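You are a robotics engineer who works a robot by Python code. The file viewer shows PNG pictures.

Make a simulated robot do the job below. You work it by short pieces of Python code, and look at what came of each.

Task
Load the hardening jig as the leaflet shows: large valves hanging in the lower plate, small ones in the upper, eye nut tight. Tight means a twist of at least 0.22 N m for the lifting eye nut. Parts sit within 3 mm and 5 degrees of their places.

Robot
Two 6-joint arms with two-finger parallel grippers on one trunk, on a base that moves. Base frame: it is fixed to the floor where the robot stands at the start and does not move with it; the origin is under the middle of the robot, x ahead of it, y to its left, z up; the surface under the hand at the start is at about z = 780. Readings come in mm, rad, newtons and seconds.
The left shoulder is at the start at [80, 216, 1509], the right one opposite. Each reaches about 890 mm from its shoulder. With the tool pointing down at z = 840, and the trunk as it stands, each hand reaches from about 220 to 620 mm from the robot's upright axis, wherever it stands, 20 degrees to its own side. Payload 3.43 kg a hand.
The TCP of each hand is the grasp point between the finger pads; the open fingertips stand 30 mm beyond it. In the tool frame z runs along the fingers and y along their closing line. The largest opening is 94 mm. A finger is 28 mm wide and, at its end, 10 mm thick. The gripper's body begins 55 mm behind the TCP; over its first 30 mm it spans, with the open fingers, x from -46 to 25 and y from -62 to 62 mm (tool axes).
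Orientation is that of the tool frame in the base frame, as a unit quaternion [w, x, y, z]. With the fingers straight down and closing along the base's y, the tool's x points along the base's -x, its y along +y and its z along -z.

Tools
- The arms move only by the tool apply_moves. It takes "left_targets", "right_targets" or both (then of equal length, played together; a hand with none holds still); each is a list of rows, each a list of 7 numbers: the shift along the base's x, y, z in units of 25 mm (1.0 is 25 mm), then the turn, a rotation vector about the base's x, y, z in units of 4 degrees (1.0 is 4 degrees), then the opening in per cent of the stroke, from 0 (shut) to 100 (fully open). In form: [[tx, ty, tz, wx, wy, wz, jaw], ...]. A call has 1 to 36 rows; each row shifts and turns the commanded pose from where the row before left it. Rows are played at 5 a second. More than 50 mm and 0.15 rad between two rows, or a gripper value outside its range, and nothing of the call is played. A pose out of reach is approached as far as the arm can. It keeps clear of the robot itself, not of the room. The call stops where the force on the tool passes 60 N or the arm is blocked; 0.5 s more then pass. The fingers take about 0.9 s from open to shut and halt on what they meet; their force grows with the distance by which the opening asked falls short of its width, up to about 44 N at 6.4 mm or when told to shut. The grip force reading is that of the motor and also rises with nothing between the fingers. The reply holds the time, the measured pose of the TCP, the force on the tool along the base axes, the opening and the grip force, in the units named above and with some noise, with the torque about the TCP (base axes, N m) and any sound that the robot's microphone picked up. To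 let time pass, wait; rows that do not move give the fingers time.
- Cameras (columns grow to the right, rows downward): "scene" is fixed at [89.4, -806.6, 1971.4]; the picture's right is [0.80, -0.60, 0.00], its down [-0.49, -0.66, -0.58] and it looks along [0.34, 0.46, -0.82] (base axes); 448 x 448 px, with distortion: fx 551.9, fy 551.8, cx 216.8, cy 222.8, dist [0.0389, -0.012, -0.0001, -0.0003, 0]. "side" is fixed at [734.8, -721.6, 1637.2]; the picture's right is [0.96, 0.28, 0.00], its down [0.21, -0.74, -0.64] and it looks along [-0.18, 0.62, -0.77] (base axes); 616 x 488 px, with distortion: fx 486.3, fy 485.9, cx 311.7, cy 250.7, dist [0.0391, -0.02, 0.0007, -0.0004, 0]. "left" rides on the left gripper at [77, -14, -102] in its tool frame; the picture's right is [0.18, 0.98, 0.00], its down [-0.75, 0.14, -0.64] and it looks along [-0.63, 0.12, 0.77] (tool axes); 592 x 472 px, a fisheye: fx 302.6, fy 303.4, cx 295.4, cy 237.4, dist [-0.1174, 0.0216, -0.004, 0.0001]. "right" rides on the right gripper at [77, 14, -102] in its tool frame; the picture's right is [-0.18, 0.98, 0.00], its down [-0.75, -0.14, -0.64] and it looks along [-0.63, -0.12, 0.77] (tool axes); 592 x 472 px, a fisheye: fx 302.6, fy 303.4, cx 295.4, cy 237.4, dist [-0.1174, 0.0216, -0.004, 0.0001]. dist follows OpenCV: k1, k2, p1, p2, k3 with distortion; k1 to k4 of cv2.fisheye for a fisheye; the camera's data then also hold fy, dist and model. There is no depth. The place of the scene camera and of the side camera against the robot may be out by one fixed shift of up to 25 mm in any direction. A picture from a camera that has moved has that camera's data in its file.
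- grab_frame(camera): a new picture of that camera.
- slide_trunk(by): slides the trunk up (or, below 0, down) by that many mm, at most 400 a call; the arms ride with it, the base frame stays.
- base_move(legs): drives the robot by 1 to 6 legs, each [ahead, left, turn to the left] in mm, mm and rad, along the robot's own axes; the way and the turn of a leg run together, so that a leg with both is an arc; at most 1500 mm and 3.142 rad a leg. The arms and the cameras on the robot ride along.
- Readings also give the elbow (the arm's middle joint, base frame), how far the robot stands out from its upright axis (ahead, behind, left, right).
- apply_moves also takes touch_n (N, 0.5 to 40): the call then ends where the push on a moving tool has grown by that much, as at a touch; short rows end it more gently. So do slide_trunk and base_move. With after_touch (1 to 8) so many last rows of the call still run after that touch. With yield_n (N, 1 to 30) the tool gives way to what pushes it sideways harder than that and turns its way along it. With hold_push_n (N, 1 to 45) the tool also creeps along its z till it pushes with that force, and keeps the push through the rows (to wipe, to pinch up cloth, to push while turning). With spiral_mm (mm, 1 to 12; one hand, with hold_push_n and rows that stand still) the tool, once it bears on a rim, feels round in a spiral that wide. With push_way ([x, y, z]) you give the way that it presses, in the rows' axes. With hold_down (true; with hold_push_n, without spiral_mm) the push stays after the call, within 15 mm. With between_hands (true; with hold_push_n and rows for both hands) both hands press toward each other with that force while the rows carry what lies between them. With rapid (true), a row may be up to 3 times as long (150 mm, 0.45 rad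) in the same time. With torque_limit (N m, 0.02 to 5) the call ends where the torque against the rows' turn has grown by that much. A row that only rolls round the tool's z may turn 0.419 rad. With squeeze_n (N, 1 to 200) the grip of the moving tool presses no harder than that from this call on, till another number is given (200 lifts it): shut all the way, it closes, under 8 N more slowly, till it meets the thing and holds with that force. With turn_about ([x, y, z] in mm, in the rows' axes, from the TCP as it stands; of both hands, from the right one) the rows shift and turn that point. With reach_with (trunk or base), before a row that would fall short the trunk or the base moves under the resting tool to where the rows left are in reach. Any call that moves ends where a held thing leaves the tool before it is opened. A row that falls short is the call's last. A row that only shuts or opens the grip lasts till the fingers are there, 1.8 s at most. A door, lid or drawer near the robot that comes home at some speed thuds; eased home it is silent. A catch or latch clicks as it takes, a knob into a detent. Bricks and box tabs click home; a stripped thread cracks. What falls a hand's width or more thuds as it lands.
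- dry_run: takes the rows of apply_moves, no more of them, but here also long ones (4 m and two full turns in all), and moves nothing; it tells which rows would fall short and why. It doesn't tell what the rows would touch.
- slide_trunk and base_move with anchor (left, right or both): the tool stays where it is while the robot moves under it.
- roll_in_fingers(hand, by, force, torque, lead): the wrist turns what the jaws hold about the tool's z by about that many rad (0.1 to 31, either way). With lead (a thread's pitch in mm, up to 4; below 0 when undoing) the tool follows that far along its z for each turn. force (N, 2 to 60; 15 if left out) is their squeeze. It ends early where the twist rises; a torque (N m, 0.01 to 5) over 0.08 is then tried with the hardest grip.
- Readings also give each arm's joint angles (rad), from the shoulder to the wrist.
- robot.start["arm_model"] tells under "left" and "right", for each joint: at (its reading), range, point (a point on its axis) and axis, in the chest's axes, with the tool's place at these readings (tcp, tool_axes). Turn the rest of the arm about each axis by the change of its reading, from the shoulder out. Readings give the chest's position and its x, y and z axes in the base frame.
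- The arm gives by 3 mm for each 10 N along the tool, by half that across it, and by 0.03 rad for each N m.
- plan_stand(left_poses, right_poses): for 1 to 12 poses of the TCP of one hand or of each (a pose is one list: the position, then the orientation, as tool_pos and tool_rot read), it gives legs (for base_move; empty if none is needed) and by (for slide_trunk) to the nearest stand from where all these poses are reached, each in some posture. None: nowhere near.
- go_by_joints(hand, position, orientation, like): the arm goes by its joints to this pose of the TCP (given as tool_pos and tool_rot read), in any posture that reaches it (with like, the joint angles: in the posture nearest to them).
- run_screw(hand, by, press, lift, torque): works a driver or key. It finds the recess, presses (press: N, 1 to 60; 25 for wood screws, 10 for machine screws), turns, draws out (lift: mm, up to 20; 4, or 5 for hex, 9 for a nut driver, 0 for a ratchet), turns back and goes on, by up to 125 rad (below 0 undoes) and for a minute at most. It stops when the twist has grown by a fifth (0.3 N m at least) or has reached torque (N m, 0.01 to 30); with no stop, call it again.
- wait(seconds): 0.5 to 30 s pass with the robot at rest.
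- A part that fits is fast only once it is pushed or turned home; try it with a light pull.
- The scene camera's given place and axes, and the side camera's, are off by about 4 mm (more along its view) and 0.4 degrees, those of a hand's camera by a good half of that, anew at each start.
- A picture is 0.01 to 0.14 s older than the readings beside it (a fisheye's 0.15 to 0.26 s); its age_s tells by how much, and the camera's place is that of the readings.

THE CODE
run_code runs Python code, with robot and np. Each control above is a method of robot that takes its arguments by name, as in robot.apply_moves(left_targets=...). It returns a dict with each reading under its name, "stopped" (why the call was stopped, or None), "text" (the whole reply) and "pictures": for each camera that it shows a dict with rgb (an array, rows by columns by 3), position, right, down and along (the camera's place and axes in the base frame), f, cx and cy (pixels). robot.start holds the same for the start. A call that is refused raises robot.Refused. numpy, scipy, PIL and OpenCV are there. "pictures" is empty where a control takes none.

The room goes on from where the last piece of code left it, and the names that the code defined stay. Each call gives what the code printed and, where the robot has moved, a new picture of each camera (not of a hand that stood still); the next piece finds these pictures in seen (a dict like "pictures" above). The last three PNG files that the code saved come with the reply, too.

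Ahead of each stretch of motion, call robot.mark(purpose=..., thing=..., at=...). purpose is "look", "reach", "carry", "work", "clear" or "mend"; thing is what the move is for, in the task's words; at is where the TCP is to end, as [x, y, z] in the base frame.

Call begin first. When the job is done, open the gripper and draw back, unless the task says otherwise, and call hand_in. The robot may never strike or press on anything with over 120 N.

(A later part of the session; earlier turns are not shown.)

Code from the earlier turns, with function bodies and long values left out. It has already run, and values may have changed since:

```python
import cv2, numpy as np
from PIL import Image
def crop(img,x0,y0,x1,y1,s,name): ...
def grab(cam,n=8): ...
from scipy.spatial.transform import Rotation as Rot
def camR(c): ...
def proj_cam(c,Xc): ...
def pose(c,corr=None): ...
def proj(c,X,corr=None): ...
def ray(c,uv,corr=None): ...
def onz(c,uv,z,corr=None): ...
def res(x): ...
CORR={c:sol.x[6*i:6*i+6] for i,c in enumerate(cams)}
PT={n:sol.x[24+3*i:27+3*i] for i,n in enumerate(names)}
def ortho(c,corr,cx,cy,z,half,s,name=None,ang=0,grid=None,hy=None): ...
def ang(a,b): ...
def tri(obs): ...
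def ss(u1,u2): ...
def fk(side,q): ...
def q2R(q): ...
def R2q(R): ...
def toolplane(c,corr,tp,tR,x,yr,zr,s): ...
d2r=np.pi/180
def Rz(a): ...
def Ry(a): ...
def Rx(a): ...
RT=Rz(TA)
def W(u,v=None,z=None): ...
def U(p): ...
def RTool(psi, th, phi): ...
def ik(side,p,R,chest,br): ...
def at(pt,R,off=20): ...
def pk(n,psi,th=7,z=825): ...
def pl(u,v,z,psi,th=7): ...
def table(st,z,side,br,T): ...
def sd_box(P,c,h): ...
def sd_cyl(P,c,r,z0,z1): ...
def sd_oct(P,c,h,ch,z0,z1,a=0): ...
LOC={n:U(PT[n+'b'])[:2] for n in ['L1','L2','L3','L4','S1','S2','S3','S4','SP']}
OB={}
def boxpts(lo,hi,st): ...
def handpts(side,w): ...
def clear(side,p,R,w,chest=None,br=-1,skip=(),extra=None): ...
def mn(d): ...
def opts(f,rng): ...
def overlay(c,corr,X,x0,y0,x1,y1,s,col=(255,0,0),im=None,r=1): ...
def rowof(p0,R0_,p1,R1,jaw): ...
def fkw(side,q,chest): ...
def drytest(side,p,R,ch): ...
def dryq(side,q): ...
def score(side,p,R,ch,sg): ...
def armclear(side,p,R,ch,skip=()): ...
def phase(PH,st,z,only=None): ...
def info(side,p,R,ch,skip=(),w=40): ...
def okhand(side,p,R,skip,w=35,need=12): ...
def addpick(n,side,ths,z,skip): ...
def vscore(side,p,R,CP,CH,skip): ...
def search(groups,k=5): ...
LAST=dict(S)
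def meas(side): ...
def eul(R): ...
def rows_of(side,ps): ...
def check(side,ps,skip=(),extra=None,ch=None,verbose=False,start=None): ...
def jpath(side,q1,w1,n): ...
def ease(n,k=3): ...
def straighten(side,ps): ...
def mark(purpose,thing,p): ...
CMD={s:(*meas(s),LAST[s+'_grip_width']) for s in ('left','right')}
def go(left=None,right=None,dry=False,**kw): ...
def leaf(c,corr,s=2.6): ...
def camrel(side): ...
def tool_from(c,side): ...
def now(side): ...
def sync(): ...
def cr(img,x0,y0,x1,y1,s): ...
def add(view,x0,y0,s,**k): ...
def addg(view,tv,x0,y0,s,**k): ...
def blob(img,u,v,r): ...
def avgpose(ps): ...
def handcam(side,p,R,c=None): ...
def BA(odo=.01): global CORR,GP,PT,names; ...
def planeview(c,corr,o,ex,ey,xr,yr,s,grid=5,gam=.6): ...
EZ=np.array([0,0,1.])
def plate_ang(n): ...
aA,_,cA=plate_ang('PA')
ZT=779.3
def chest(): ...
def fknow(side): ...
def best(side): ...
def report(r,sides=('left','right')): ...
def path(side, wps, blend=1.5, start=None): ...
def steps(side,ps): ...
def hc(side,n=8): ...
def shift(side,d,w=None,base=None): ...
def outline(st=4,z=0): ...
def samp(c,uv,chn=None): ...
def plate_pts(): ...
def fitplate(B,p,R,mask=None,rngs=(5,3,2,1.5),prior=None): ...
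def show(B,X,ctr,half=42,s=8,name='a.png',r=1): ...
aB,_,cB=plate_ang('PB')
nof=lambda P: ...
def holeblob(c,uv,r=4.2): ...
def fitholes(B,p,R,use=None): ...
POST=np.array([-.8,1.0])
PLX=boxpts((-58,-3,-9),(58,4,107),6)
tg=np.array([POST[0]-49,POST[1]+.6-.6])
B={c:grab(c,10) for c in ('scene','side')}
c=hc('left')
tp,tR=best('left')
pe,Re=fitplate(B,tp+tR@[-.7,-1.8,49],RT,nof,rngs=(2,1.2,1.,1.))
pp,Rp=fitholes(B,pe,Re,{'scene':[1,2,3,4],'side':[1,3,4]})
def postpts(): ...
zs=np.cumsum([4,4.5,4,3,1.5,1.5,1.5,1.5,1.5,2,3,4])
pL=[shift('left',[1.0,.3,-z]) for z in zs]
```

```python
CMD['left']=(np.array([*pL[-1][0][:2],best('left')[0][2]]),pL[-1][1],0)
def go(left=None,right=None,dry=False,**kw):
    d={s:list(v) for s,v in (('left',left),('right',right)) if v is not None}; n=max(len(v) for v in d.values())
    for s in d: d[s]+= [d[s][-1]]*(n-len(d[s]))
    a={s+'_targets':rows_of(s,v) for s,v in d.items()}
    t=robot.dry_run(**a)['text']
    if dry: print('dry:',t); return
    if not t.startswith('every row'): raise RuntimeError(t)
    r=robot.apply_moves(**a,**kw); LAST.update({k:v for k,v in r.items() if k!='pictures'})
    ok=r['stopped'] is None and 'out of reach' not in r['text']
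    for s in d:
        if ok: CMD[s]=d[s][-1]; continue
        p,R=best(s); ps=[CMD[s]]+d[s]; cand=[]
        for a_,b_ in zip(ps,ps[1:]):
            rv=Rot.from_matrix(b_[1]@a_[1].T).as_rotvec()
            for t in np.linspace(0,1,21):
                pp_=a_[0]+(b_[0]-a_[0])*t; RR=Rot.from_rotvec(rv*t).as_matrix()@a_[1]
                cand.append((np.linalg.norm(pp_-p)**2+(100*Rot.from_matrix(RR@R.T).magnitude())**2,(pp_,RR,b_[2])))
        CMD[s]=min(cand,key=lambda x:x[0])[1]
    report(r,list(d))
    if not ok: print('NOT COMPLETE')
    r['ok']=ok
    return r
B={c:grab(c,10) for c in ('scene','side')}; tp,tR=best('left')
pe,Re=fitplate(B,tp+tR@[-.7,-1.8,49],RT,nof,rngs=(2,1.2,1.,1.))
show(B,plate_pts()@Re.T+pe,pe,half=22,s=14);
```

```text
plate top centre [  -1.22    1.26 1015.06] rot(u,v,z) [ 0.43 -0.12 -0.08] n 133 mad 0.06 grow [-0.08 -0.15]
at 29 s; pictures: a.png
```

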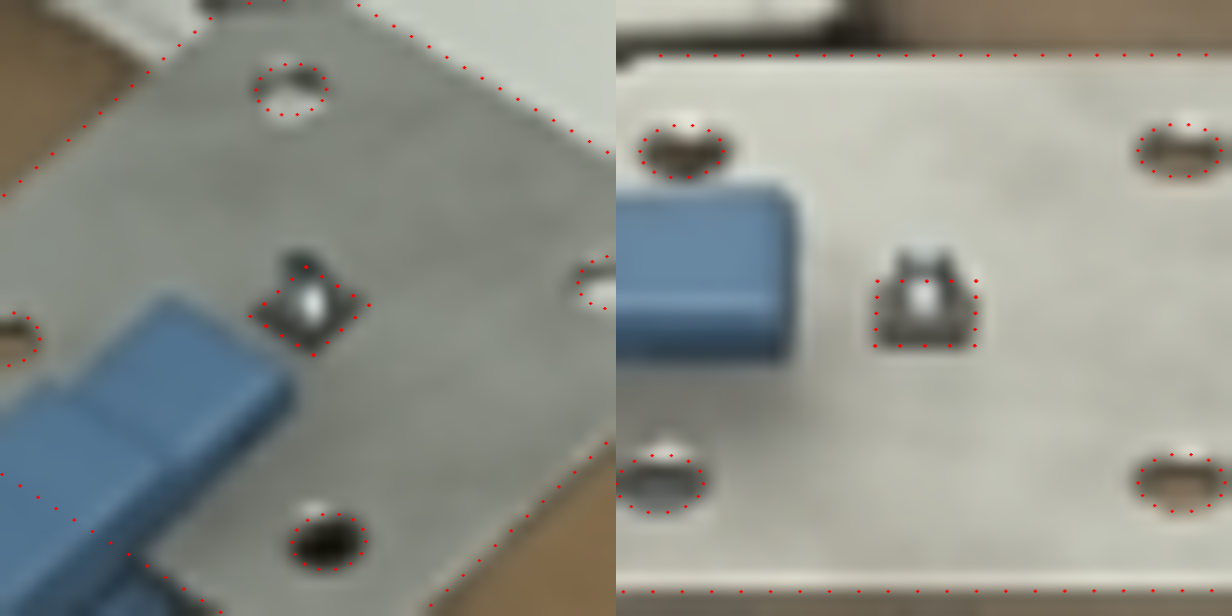

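```python
zs=np.cumsum([3]+[5]*21+[4,3,2]+[1.5]*8)
pL=[shift('left',[0,.2,-z]) for z in zs]
r=go(pL,touch_n=6.5)
B={c:grab(c,10) for c in ('scene','side')}; tp,tR=best('left')
pe,Re=fitplate(B,tp+tR@[-.7,-1.8,49],RT,nof,rngs=(2,1.2,1.,1.))
c=hc('left'); crop(c['rgb'],250,60,460,300,4,'a.png')
```

```text
t 35.1 stopped stopped in row 28 (left hand): the force on the tool changed by as much as was asked; the commanded pose now lies on the row's line, as far along as the tool got ["stopped in row 28 (left hand): the force on the tool changed by as much as was asked; the commanded pose now lies on the row's line, as far along as the tool got"] trunk 328.0
  left [-48.97   1.16 897.13] [-0.8  -1.43 90.04] err [-0.17 -0.34 -0.01] [ 0.03 -0.43 -0.1 ] rd-fk [ 1.   0.8 -0.6] 
    w 9.9 gf 44.2 F [-0.5  -0.27 -1.1 ] T [-0.01  0.12 -0.02]
NOT COMPLETE
plate top centre [ -1.1    1.47 899.97] rot(u,v,z) [ 0.82 -0.94 -0.22] n 155 mad 0.08 grow [-0.04 -0.11]
at 35 s; pictures: scene, left, side, a.png
```

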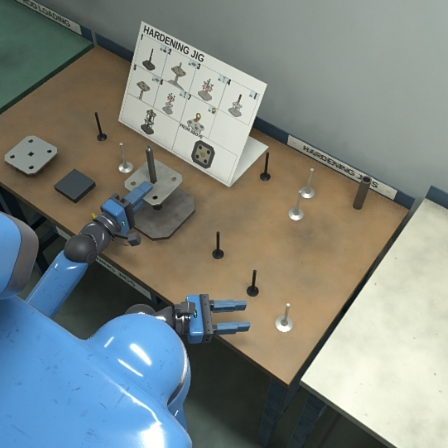

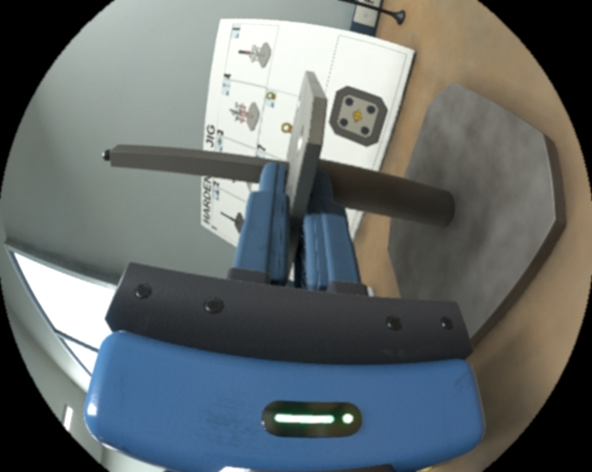

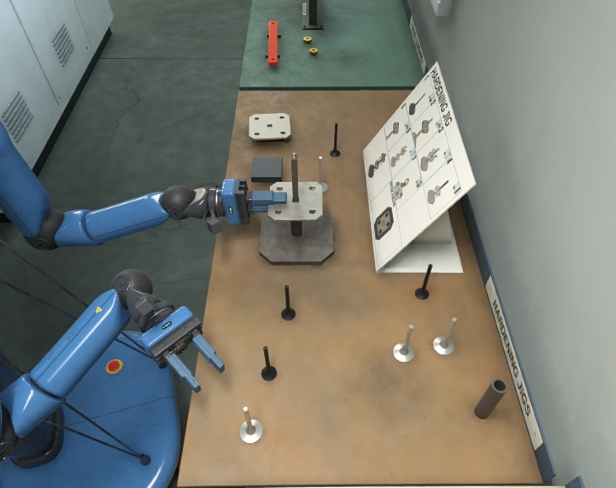

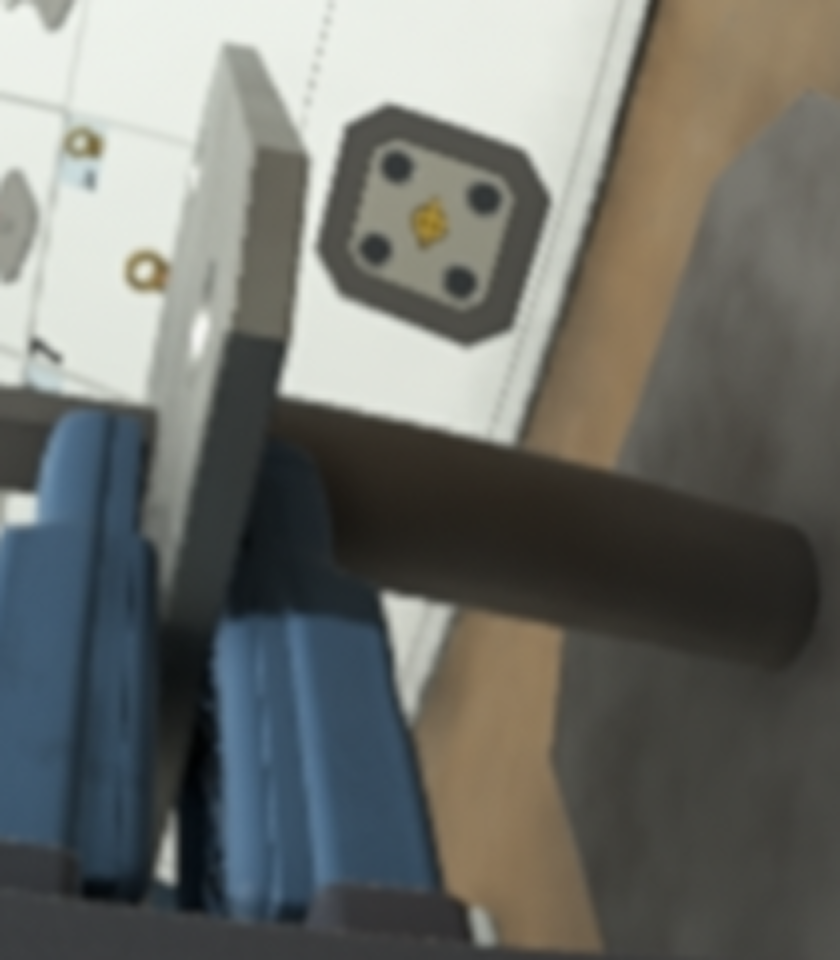

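```python
ZP1=900.5
OB['plate1']=lambda P:sd_oct(P,(-1.1,1.3),58,14,ZP1-6,ZP1)
OFF=19.
def zdir(psi,th): return np.array([np.cos(psi*d2r)*np.cos(th*d2r),np.sin(psi*d2r)*np.cos(th*d2r),-np.sin(th*d2r)])
def tcp(pt,psi,th,back=0,up=0): return np.array(pt,float)-OFF*zdir(psi,th)-back*zdir(psi,0)+[0,0,up]
def valvepts(th,h,R=20):
    # valve in the tool frame, gripped h above its face with the tool pitched down by th
    a=np.linspace(0,2*np.pi,12,endpoint=False); P=[np.c_[r*np.cos(a),r*np.sin(a),np.full(12,z-h)] for r,z in [(R,0),(R,3),(9,8)]+[(4,z) for z in np.arange(20,101,8)]]
    return np.vstack(P)@(RT.T@RTool(0,th,0))+[0,0,OFF]
p0=U(CMD['left'][0]); g1=[*LOC['L1'],831.5]
pL=[shift('left',[0,0,0],26)]+path('left',[(2.5,p0+[-58,0,0],None,26),(2,[-105,55,925],[-6,3,68],None),(4.5,tcp(g1,-30,12,48,42),[-28,11,10],36),(1.5,tcp(g1,-30,12,24,10),[-30,12,0],None),(2,tcp(g1,-30,12),None,None)],blend=1.5,start=shift('left',[0,0,0],26))
check('left',pL,verbose=True); steps('left',pL); go(pL,dry=True)
FL=np.array([-1.1+36,1.3+36,928])
for ph in (180,-180):
    p2=path('left',[(2,tcp(g1,-30,12,0,50),[-30,12,0],0),(8,tcp([50,150,975],-38,4),[-38,4,ph/3],0),(16,tcp(FL,-56,-12,0,45),[-56,-12,ph],0),(1,tcp(FL,-56,-12,0,29),None,0)],start=(*pL[-1][:2],0))
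    check('left',p2,skip=['L1'],extra=valvepts(12,52),start=pL[-1])
for z in (928,926): print(sorted(clear('left',W(tcp([*FL[:2],z],-56,-12)),RTool(-56,-12,180),46,skip=['L1']).items(),key=lambda x:x[1])[:5])
```

```text
0 [-49.   2. 897.] [-1. -1. 90.] 26 [-16.  -2. 113.   6. -20.  84.]
1 [-57.   2. 897.] [-1. -1. 90.] 26 [-16.  -3. 114.   6. -20.  84.]
2 [-78.   2. 897.] [-1. -1. 90.] 26 [-16.  -7. 117.   7. -20.  84.]
3 [-99.   4. 898.] [-1. -1. 89.] 26 [-15. -10. 121.  10. -20.  82.]
4 [-106.   22.  908.] [-3.  0. 82.] 26 [-10. -10. 123.  23. -26.  77.]
5 [-103.   49.  919.] [-6.  2. 71.] 26 [ -3.  -7. 124.  36. -35.  77.]
6 [-88.  80. 917.] [-10.   4.  58.] 28 [  4.  -2. 120.  48. -44.  80.]
7 [-65. 113. 907.] [-15.   6.  45.] 30 [ 10.   4. 112.  58. -52.  85.]
8 [-42. 146. 896.] [-19.   8.  33.] 32 [ 14.  12. 101.  64. -59.  91.]
9 [-19. 179. 885.] [-24.  10.  20.] 34 [ 18.  20.  89.  69. -65.  97.]
10 [  1. 198. 871.] [-28.  11.   9.] 36 [ 19.  26.  78.  72. -68. 101.]
11 [ 15. 194. 852.] [-30.  12.   2.] 36 [ 18.  28.  72.  73. -67. 103.]
12 [ 27. 188. 842.] [-30.  12.  -0.] 36 [ 16.  29.  68.  73. -66. 103.]
13 [ 36. 182. 837.] [-30.  12.  -0.] 36 [ 15.  30.  65.  74. -65. 102.]
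14 [ 40. 180. 835.] [-30.  12.  -0.] 36 [ 15.  31.  64.  74. -64. 102.]
left 15 rows; min [-16. -10.  64.   6. -68.  77.] max [ 19.  31. 124.  74. -20. 103.] step [ 7.  8. 12. 14. 10.  6.] D 385 615 j2m 39
   hand [('post', 5, 0), ('RA', 6, 14), ('plate1', 7, 6), ('L1', 14, 14)] arm [('RA', 39, 14), ('table', 49, 14), ('PB', 52, 14)]
   max step 41.6 mm 0.235 rad
dry: every row is in reach
left 29 rows; min [  7.  31.  66.  71. -78. -83.] max [ 15.  35.  77. 101. -64. 108.] step [1. 1. 4. 2. 1. 8.] D 579 611 j2m 65
   hand [('table', 4, 0), ('plate1', 8, 28), ('RA', 10, 0), ('post', 23, 27)] arm [('RA', 43, 0), ('nut', 48, 28), ('table', 52, 0), ('PB', 56, 0)]
left 29 rows; min [   7.   31.   66.   71.  -78. -179.] max [ 15.  35.  77. 101. -64. 175.] step [  1.   1.   4.   2.   1. 353.] D 579 611 j2m 65
   hand [('table', 4, 0), ('plate1', 8, 28), ('RA', 10, 0), ('post', 23, 25)] arm [('RA', 43, 0), ('nut', 48, 28), ('table', 52, 0), ('PB', 56, 0)]
[('plate1', 2.7086470923287607), ('post', 8.398794862377784), ('base', 17.414082009524176), ('table', 21.300368977142625), ('RA', 39.927781256821845)]
[('plate1', 0.7086470923287607), ('post', 8.398794862377784), ('base', 15.624003739378258), ('table', 19.300368977142625), ('RA', 37.927781256821845)]
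at 35 s; pictures: scene, side
```

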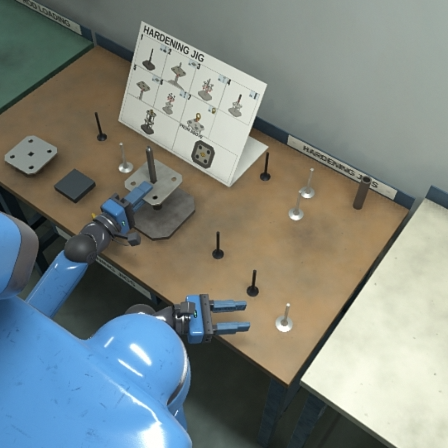

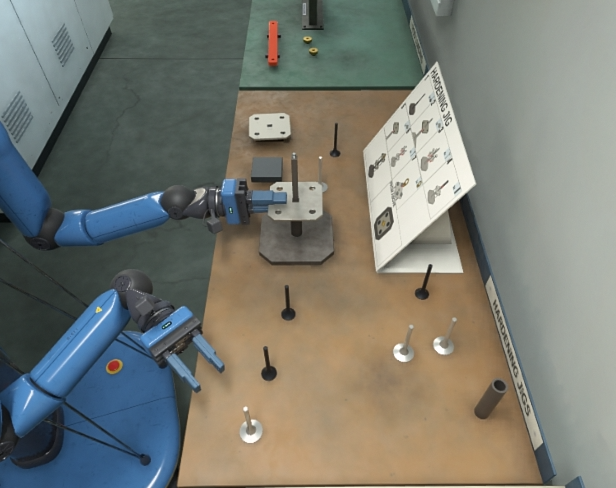

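```python
def path(side,wps,blend=1.5,start=None,vmax=45):
    p0,R0_,w0=start or CMD[side]; e=eul(R0_); K=[np.r_[U(p0),e,w0]]
    for n,p,a,w in wps: K.append(np.r_[K[-1][:3] if p is None else p,K[-1][3:6] if a is None else a,K[-1][6] if w is None else w])
    K=np.array(K); first=[i for i,x in enumerate(wps) if x[2] is not None]
    if first: K[:first[0]+1,5]+=360*np.round((K[first[0]+1,5]-K[0,5])/360)
    T=[0.]
    for (n,*_),a,b in zip(wps,K,K[1:]):
        Rs=[RTool(*(a+(b-a)*t)[3:6]) for t in np.linspace(0,1,11)]
        an=10*max(Rot.from_matrix(y@x.T).magnitude() for x,y in zip(Rs,Rs[1:]))
        T.append(T[-1]+max(n,an/.146,np.linalg.norm((b-a)[:3])/vmax))
    N=int(np.ceil(T[-1]+blend-1e-6)); sc=(T[-1]+blend)/N; out=[]
    for i in range(1,N+1):
        tt=i*sc-np.linspace(0,blend,15); k=np.array([np.interp(tt,T,K[:,j]).mean() for j in range(7)])
        out.append((W(k[:3]),RTool(*k[3:6]),k[6]))
    return out
o=shift('left',[0,0,0],30)
pL=[o]+path('left',[(2.5,p0+[-62,0,0],None,None),(2,[-108,60,925],[-6,3,68],None),(4.5,tcp(g1,-30,12,48,42),[-28,11,10],None),(1.5,tcp(g1,-30,12,24,10),[-30,12,0],None),(2,tcp(g1,-30,12),None,None)],start=o)
check('left',pL); steps('left',pL)
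mark('reach','large valve',pL[-1][0]); r=go(pL)
B={c:grab(c,10) for c in ('scene','side')}; tp,tR=best('left')
P1,R1=fitplate(B,W(-1.1,1.3,ZP1),RT,None,rngs=(2,1.2,1.,1.)); ph,Rh=fitholes(B,P1,R1,{'scene':[1,2,3,4],'side':[1,2,3,4]})
show(B,plate_pts()@R1.T+P1,P1,half=45,s=7); BP1=B
c=hc('left'); d=PT['L1t']-c['position']; e=np.cross(d,EZ); e/=np.linalg.norm(e)
Image.fromarray(planeview(c,CORR['left'],W(*LOC['L1'],ZT),e,EZ,(-35,35),(-20,110),6,gam=1)).save('b.png')
```

```text
left 19 rows; min [-16. -11.  64.   6. -68.  75.] max [ 19.  31. 125.  74. -20. 104.] step [ 6.  5.  8. 11.  7.  5.] D 382 615 j2m 38
   hand [('post', 5, 0), ('RA', 6, 18), ('L1', 11, 18), ('plate1', 11, 3)] arm [('RA', 39, 18), ('table', 49, 18), ('PB', 52, 18)]
   max step 24.7 mm 0.142 rad
t 40.1 stopped None [] trunk 328.0
  left [ 39.02 180.32 835.7 ] [-30.26  11.99  -0.09] err [-0.52  0.3   0.25] [-0.08  0.04 -0.24] rd-fk [ 1.   0.2 -1.2] 
    w 30.1 gf 0.1 F [0.8 0.6 0.7] T [0.03 0.03 0.03]
plate top centre [ -1.14   1.64 899.58] rot(u,v,z) [ 0.83 -0.18 -0.2 ] n 185 mad 0.06 grow [-0.02 -0.04]
holes: centre [ -1.26   2.28 899.29] rot(u,v,z) [0.23 0.48 0.47] n 8 rms 0.27
at 40 s; pictures: scene, left, side, a.png, b.png
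```

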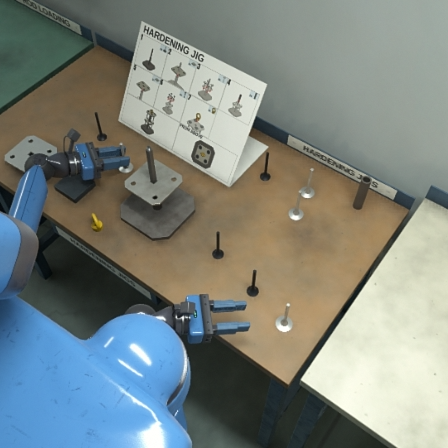

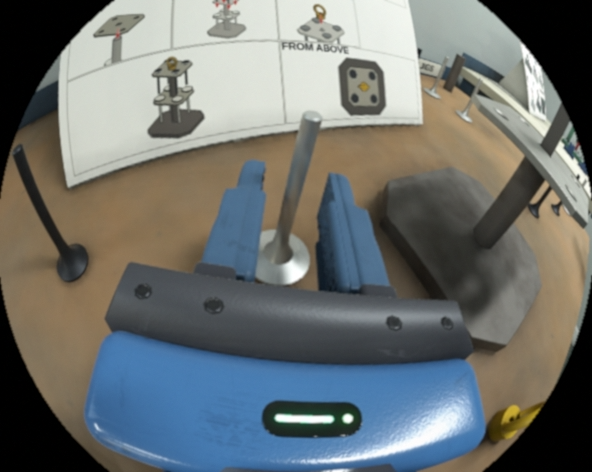

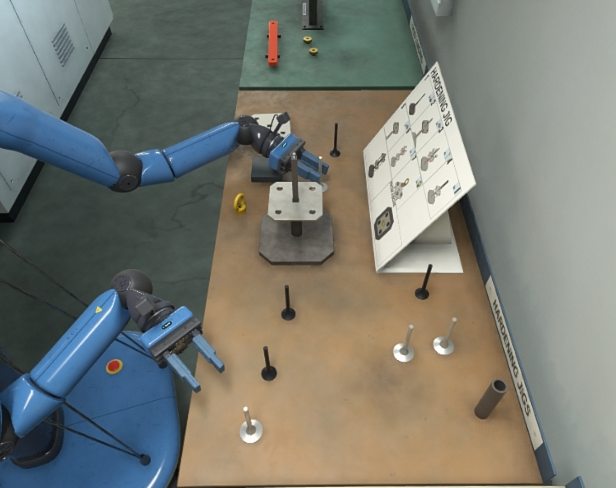

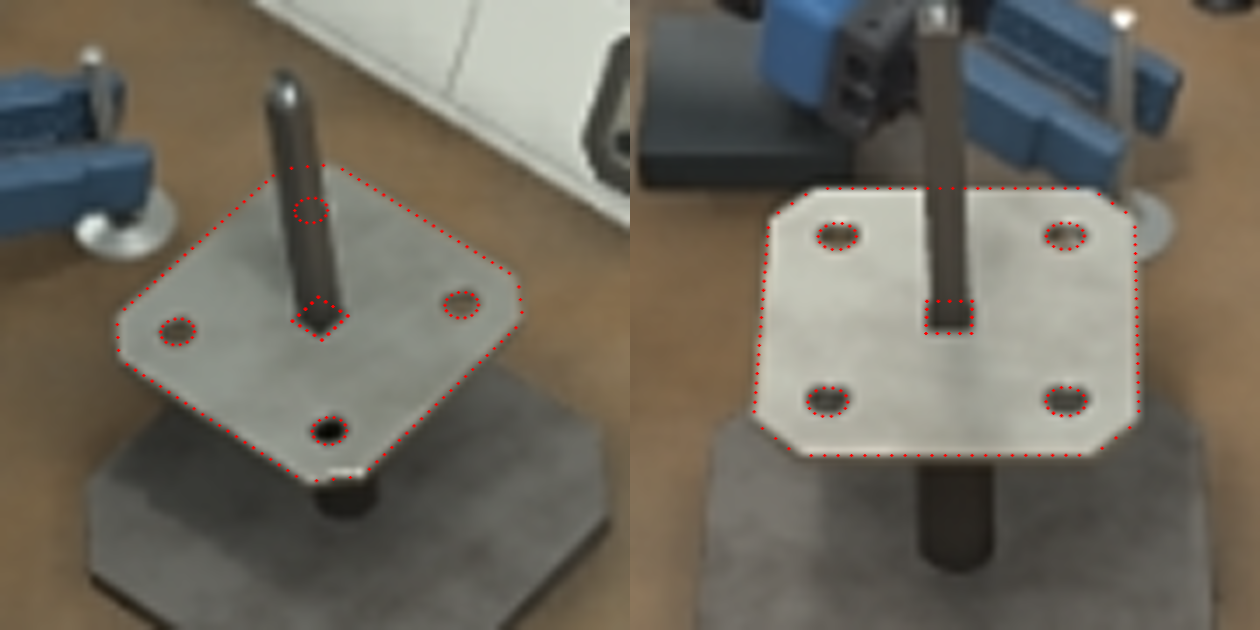

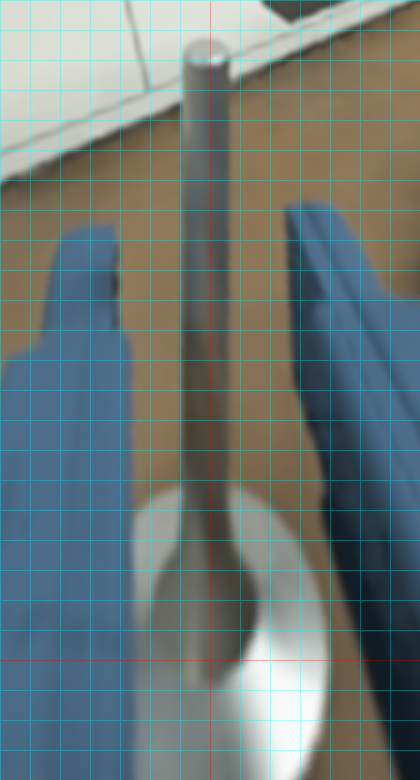

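```python
ZP1=900.2; PC1=np.array([-1.2,1.4])
mark('reach','large valve',CMD['left'][0]); r=go([shift('left',[0,0,0],0)])
assert 4<r['left_grip_width']<10 and r['left_finger_force']>30
G0=best('left'); cG=hc('left')
print('valve tip in tool',(W(*LOC['L1'],879.3)-G0[0])@G0[1])
FL=np.array([*(PC1+36),928])
mark('carry','large valve',W(tcp(FL,-56,-12)))
r=go([shift('left',[0,0,z]) for z in (7,25,43,50)])
c=hc('left')
Image.fromarray(np.hstack([cr(cG['rgb'],220,90,380,300,4),cr(c['rgb'],220,90,380,300,4)])).save('a.png')
```

```text
t 40.9 stopped None [] trunk 328.0
  left [ 39.04 180.29 835.14] [-30.25  12.02  -0.07] err [-0.51  0.26 -0.31] [-0.04  0.05 -0.23] rd-fk [ 1.1  0.3 -0.7] 
    w 6.8 gf 44.0 F [-0.15 -0.16  0.1 ] T [ 0.05  0.02 -0.03]
valve tip in tool [47.18 -0.05  9.54]
t 42.1 stopped None [] trunk 328.0
  left [ 39.21 179.72 886.05] [-30.24  12.08  -0.07] err [-0.33 -0.3   0.6 ] [-0.02  0.11 -0.23] rd-fk [ 0.8  1.1 -0.7] 
    w 6.8 gf 43.6 F [-0.66 -0.12 -0.7 ] T [ 0.04 -0.    0.01]
at 42 s; pictures: scene, left, side, a.png
```

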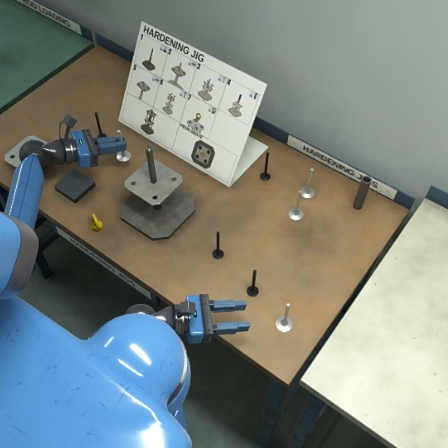

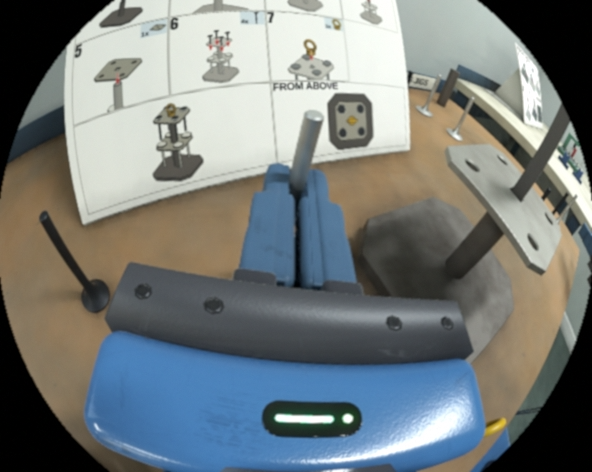

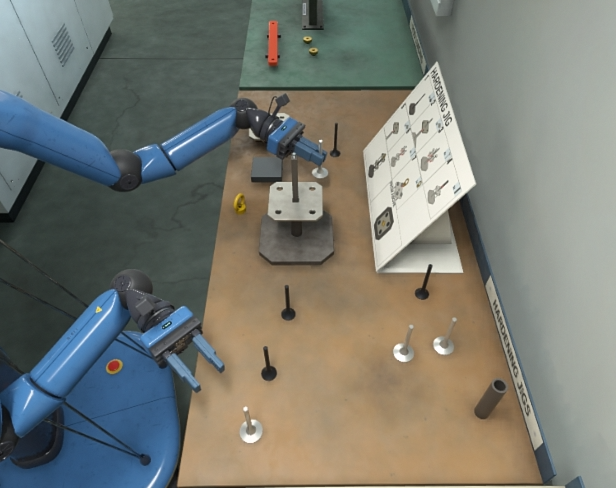

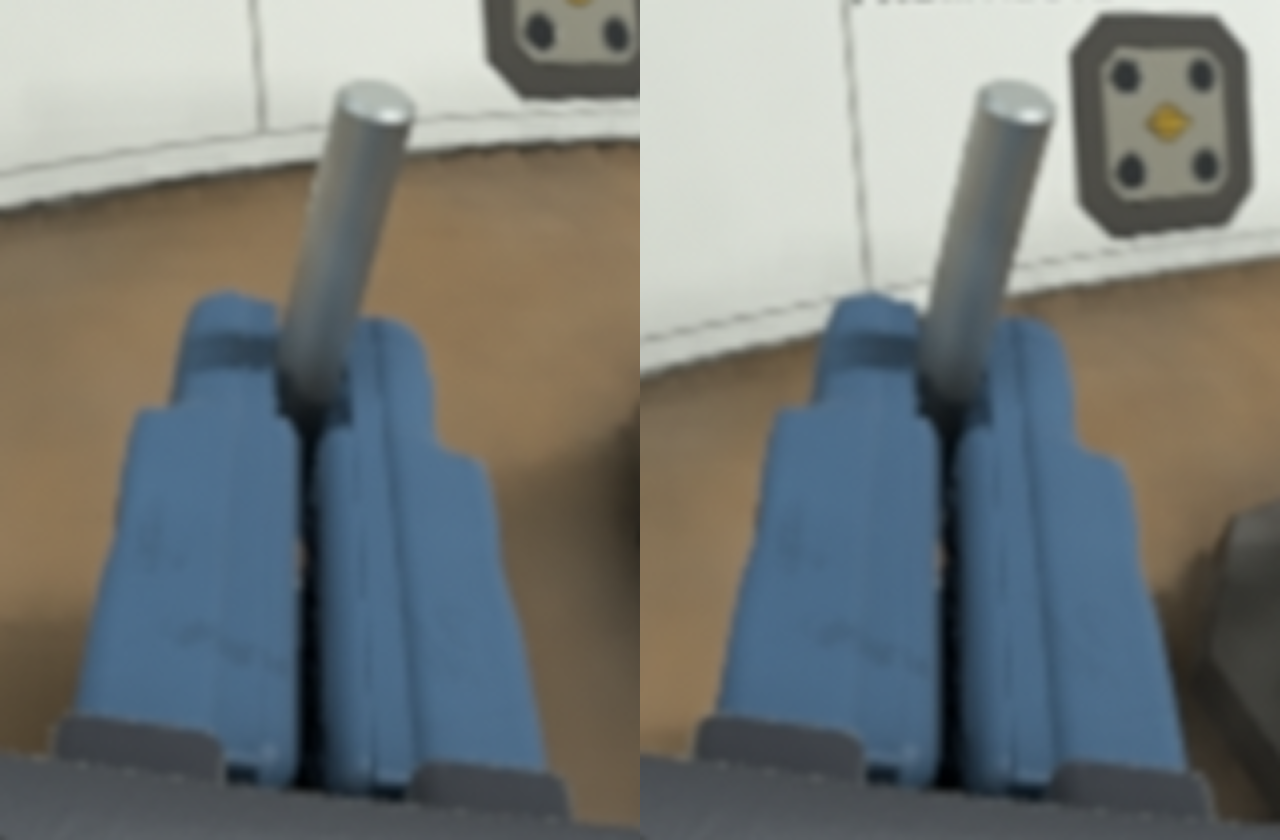

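```python
OB.pop('L1',None)
VT={'left':((W(*LOC['L1'],879.3)-G0[0])@G0[1],(W(*LOC['L1'],ZT)-G0[0])@G0[1])}
p2=path('left',[(7,tcp([52,150,975],-38,4),[-38,4,60],0),(12,tcp(FL,-56,-12,0,45),[-56,-12,180],0),(1,tcp(FL,-56,-12,0,29),None,0)])
check('left',p2,extra=valvepts(12,52)); steps('left',p2)
r=go(p2)
def circ(c,r,n=28): a=np.linspace(0,2*np.pi,n,endpoint=False); return np.array(c)+np.c_[r*np.cos(a),r*np.sin(a),0*a]
def hover_view(side,hole,Rh=20):
    B={c:grab(c,8) for c in ('scene','side')}; c=hc(side); tp,tR=best(side)
    tip,face=[tp+tR@(v*[1,0,1]) for v in VT[side]]
    print('tip',U(tip),'face',U(face),'hole',hole)
    X=np.vstack([circ(tip,3.5,10),circ(face,Rh),circ(W(hole),6,14)])
    a=show(B,X,(tip+face)/2,half=30,s=9,name=None)
    d=tip-c['position']; d[2]=0; e=np.cross(d,EZ); e/=np.linalg.norm(e)
    b=planeview(c,CORR[side],W(hole),e,EZ,(-27,27),(-15,39),10,gam=.9)
    Image.fromarray(np.hstack([a,b])).save('a.png'); return B,c,tip,face
B,c,tip,face=hover_view('left',[*FL[:2],ZP1])
```

```text
left 25 rows; min [  7.  31.  66.  71. -78. -83.] max [ 15.  35.  76. 101. -67. 108.] step [1. 1. 2. 2. 1. 9.] D 581 611 j2m 66
   hand [('plate1', 9, 24), ('post', 23, 23), ('base', 45, 24), ('nut', 47, 20)] arm [('nut', 48, 24)]
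   max step 12.3 mm 0.144 rad
t 47.5 stopped None [] trunk 328.0
  left [ 23.53  53.08 951.44] [-56.1  -12.   179.99] err [-0.88  0.28 -1.61] [-0.01  0.01 -0.1 ] rd-fk [ 1.1 -0.6 -0.8] 
    w 6.8 gf 44.0 F [-0.6   0.07 -2.  ] T [0.04 0.02 0.01]
tip [ 34.2   37.19 907.28] face [  34.24   37.18 1007.27] hole [np.float64(34.8), np.float64(37.4), 900.2]
at 48 s; pictures: scene, left, side, a.png
```

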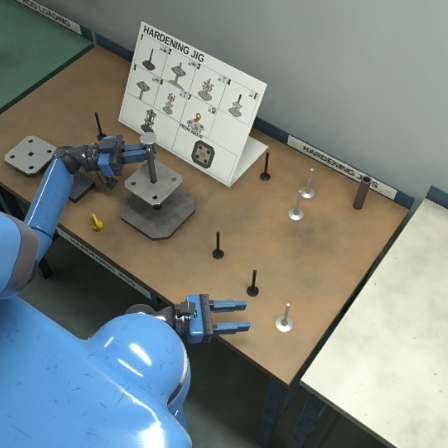

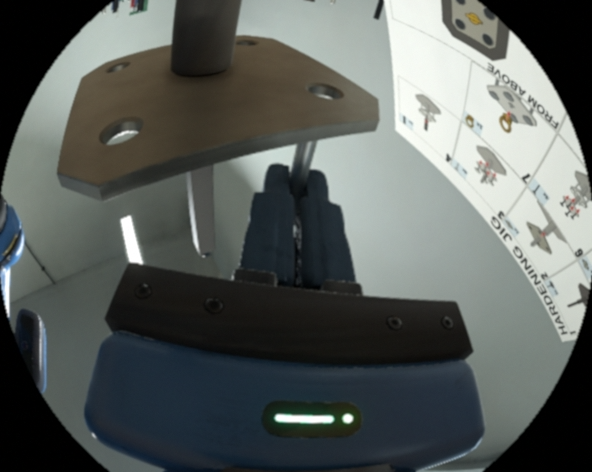

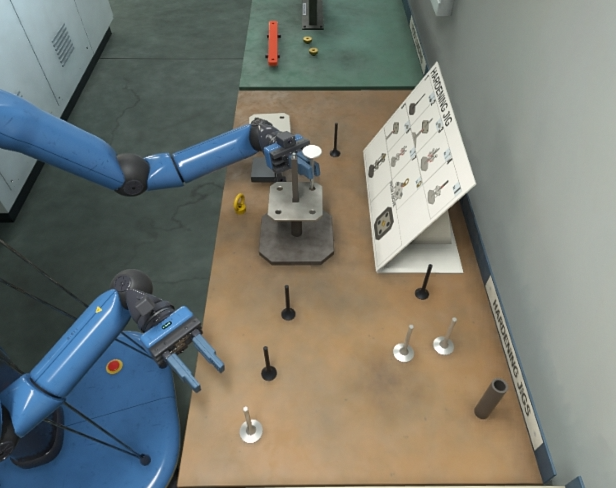

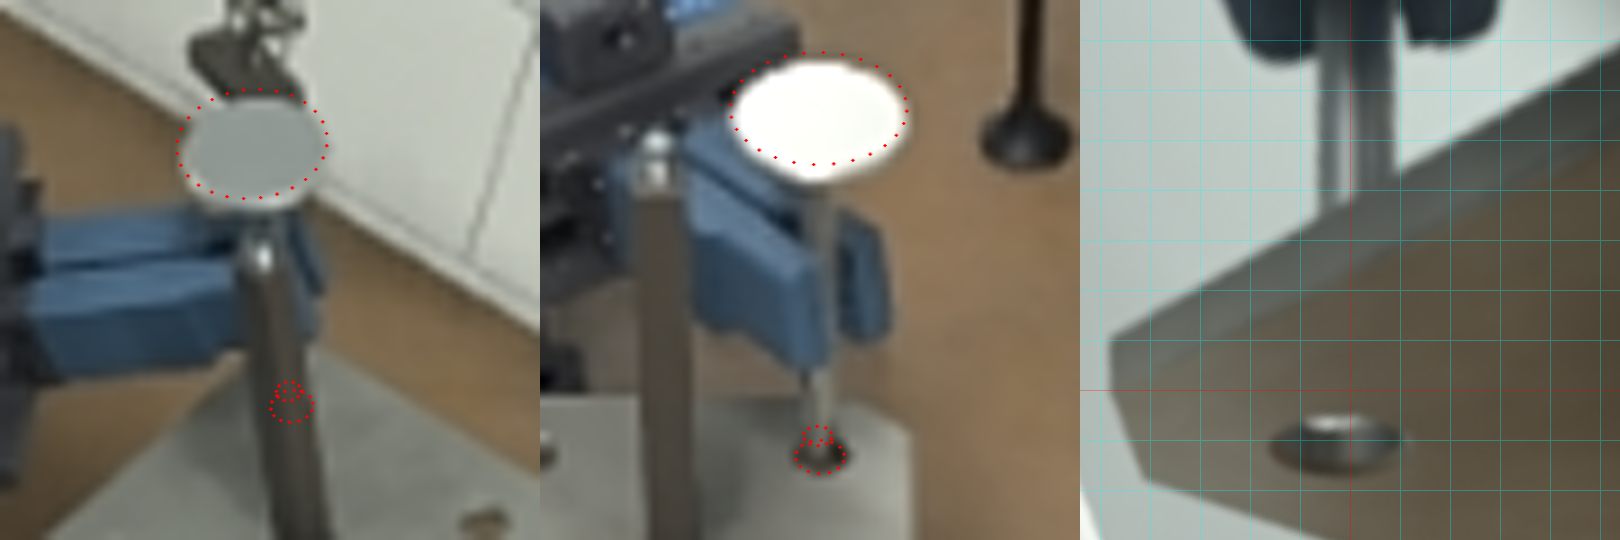

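```python
EU,EV=RT[:,0],RT[:,1]
Image.fromarray(planeview(c,CORR['left'],W(*PC1,ZP1-6),-EV,EU,(-70,70),(-70,70),7,grid=6,gam=.8)).save('a.png')
tp,tR=best('left')
Image.fromarray(np.hstack([planeview(c,CORR['left'],tp+tR@[14,0,0],tR[:,1],tR[:,2],(-25,25),(-20,40),10),planeview(cG,CORR['left'],G0[0]+G0[1]@(VT['left'][0]*[1,0,1]),G0[1][:,1],EZ,(-25,25),(-50,10),10)])).save('b.png')
cH=c
```

```text
at 48 s; pictures: a.png, b.png
```

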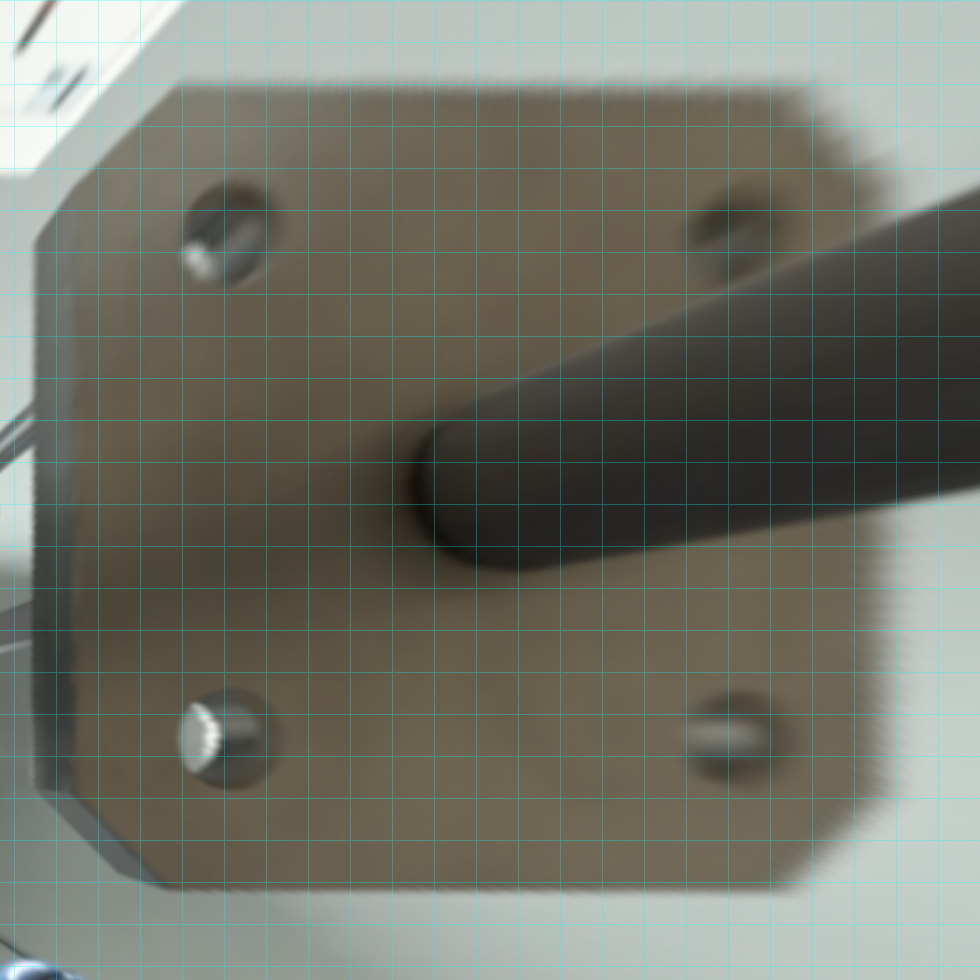

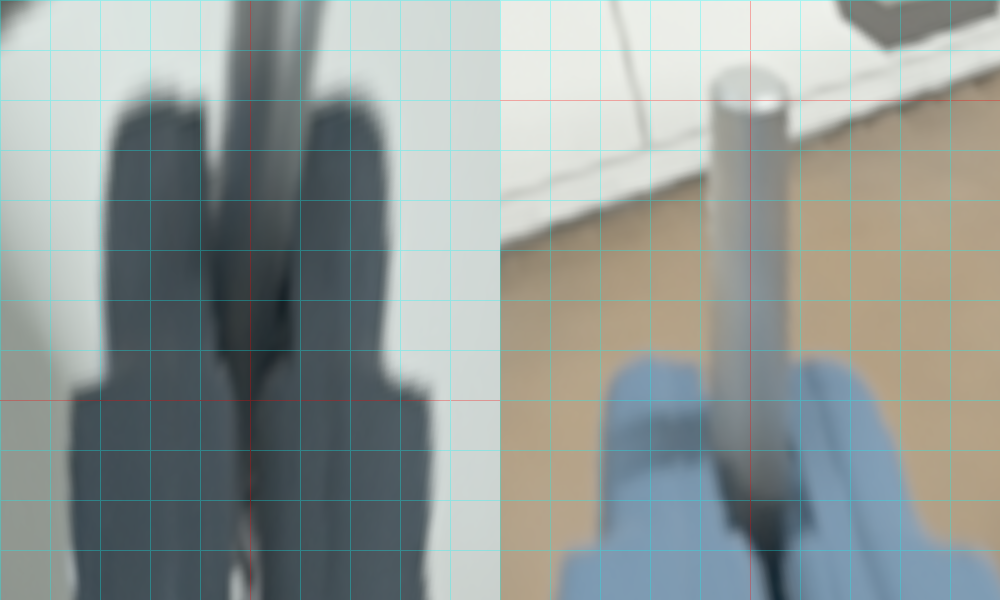

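```python
def insert(side,d,dz,touch=5.5):
    st=[3.5,3.5,3,3,3]
    rest=dz-sum(st); n=int(np.ceil(rest/4.8)); st+=[rest/n]*n
    return go(**{side:[shift(side,[d[0],d[1],-z]) for z in np.cumsum(st)]},touch_n=touch)
r=insert('left',(1.2,.8),26.5)
c=hc('left'); crop(c['rgb'],230,40,420,260,4,'a.png')
```

```text
t 49.5 stopped None [] trunk 328.0
  left [ 24.17  54.99 925.56] [-56.1  -12.04 179.86] err [-1.43  1.38 -0.99] [-0.11  0.09 -0.13] rd-fk [ 1.   0.1 -1.5] 
    w 6.8 gf 43.8 F [ 0.37  0.2  -1.2 ] T [0.01 0.02 0.02]
at 50 s; pictures: scene, left, side, a.png
```

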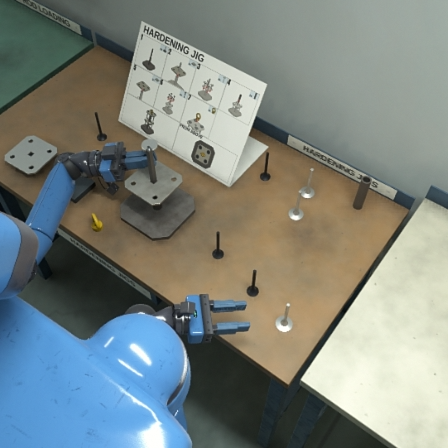

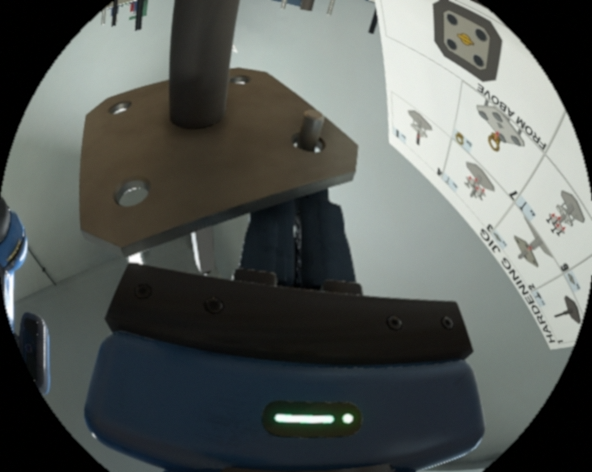

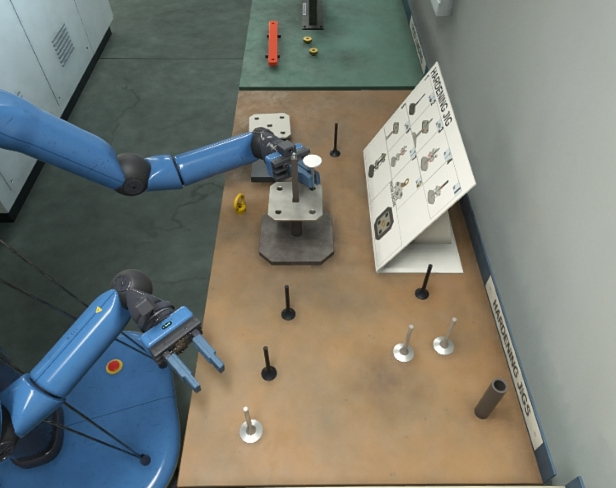

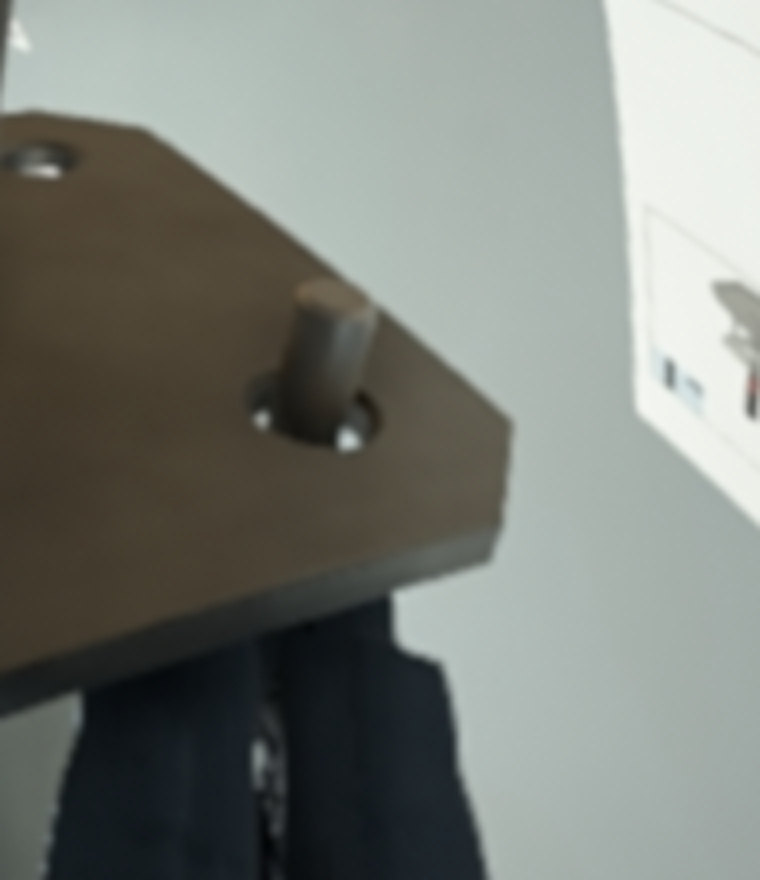

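```python
mark('clear','large valve',CMD['left'][0])
r=go([shift('left',[0,0,0],w) for w in (14,30,47)])
B={c:grab(c,8) for c in ('scene','side')}
show(B,np.vstack([circ(W(*FL[:2],912),20),outline()[0]@R1.T+P1]),P1,half=45,s=7);
```

```text
t 51.1 stopped None [] trunk 328.0
  left [ 23.92  55.26 926.08] [-56.02 -11.94 179.79] err [-1.68  1.65 -0.47] [-0.07  0.2  -0.07] rd-fk [-0.3  0.4 -0.5] 
    w 46.9 gf 0.1 F [-0.39 -0.62  0.  ] T [-0.01 -0.02 -0.04]
at 51 s; pictures: scene, left, side, a.png
```

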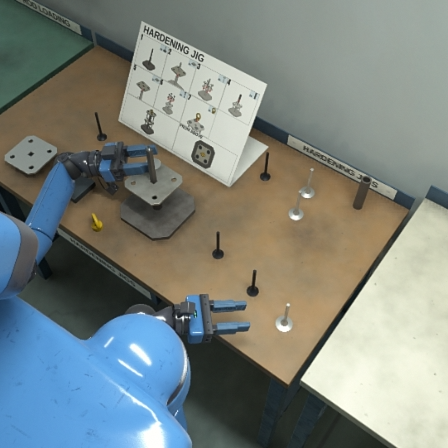

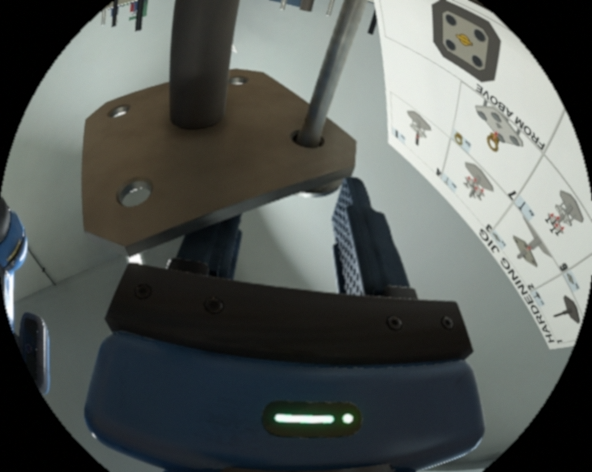

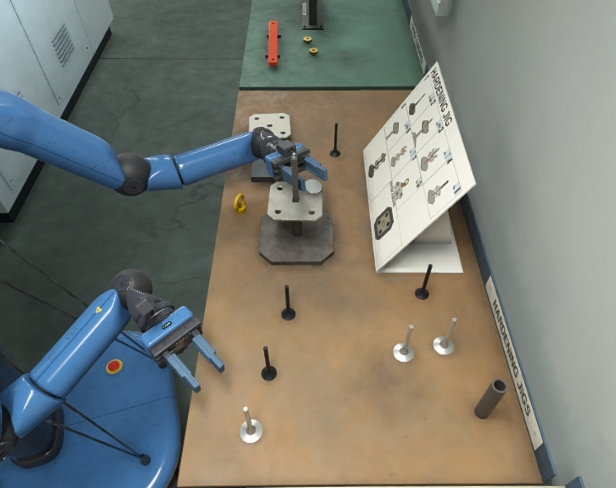

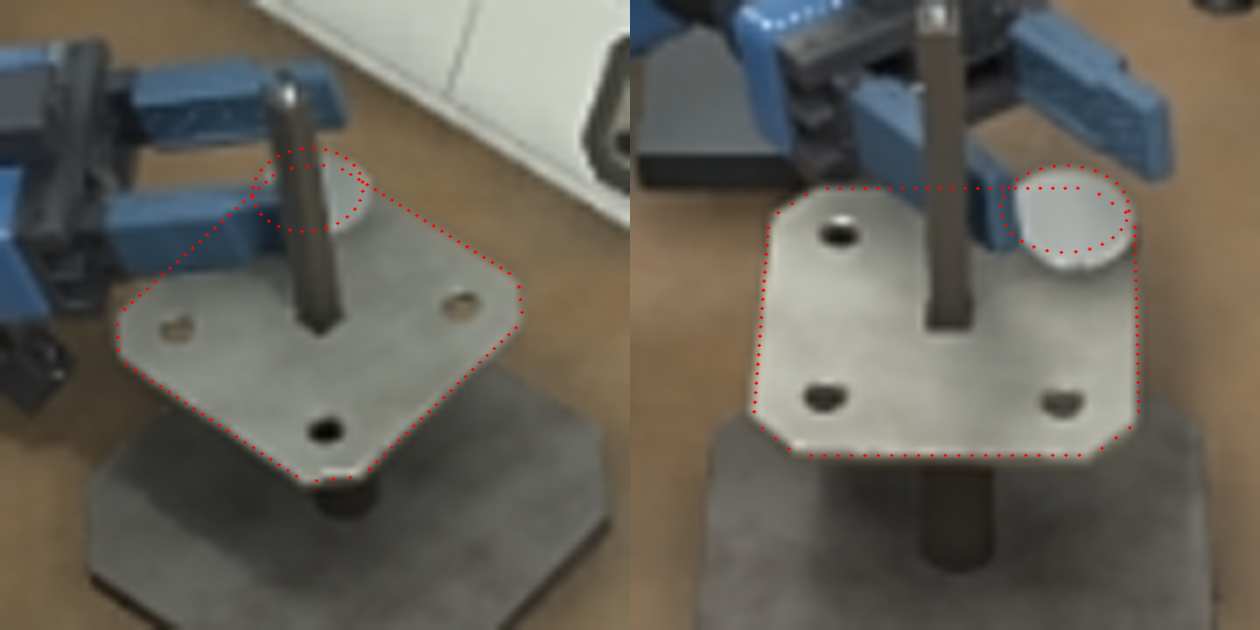

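```python
c=hc('left'); d=W(*FL[:2],890)-c['position']; d[2]=0; e=np.cross(d,EZ); e/=np.linalg.norm(e)
Image.fromarray(np.hstack([planeview(c,CORR['left'],W(*PC1,ZP1-6),-EV,EU,(-70,70),(-70,70),6,grid=4,gam=.8),planeview(c,CORR['left'],W(*FL[:2],ZP1),e,EZ,(-35,35),(-75,30),8,gam=.8)])).save('a.png')
ph,Rh=fitholes(B,P1,R1,{'scene':[2,3,4],'side':[2,3,4]})
fitholes(BP1,P1,R1,{'scene':[2,3,4],'side':[2,3,4]})
pe,Re=fitplate(B,P1,R1,lambda P:~((P[:,1]>10)&(P[:,0]>-35)),rngs=(2,1.2,1.,1.))
pe,Re=fitplate(BP1,P1,R1,lambda P:~((P[:,1]>10)&(P[:,0]>-35)),rngs=(2,1.2,1.,1.))
```

```text
holes: centre [ -1.14   1.78 899.97] rot(u,v,z) [ 0.74 -0.37 -1.75] n 6 rms 0.15
holes: centre [ -0.99   1.83 899.79] rot(u,v,z) [ 0.27 -0.44 -0.24] n 6 rms 0.07
plate top centre [ -1.38   1.53 899.63] rot(u,v,z) [ 0.99 -0.23 -1.25] n 132 mad 0.08 grow [-0.02 -0.04]
plate top centre [ -1.12   1.82 899.61] rot(u,v,z) [ 1.06 -0.53 -0.24] n 132 mad 0.07 grow [-0.05 -0.02]
at 51 s; pictures: a.png
```

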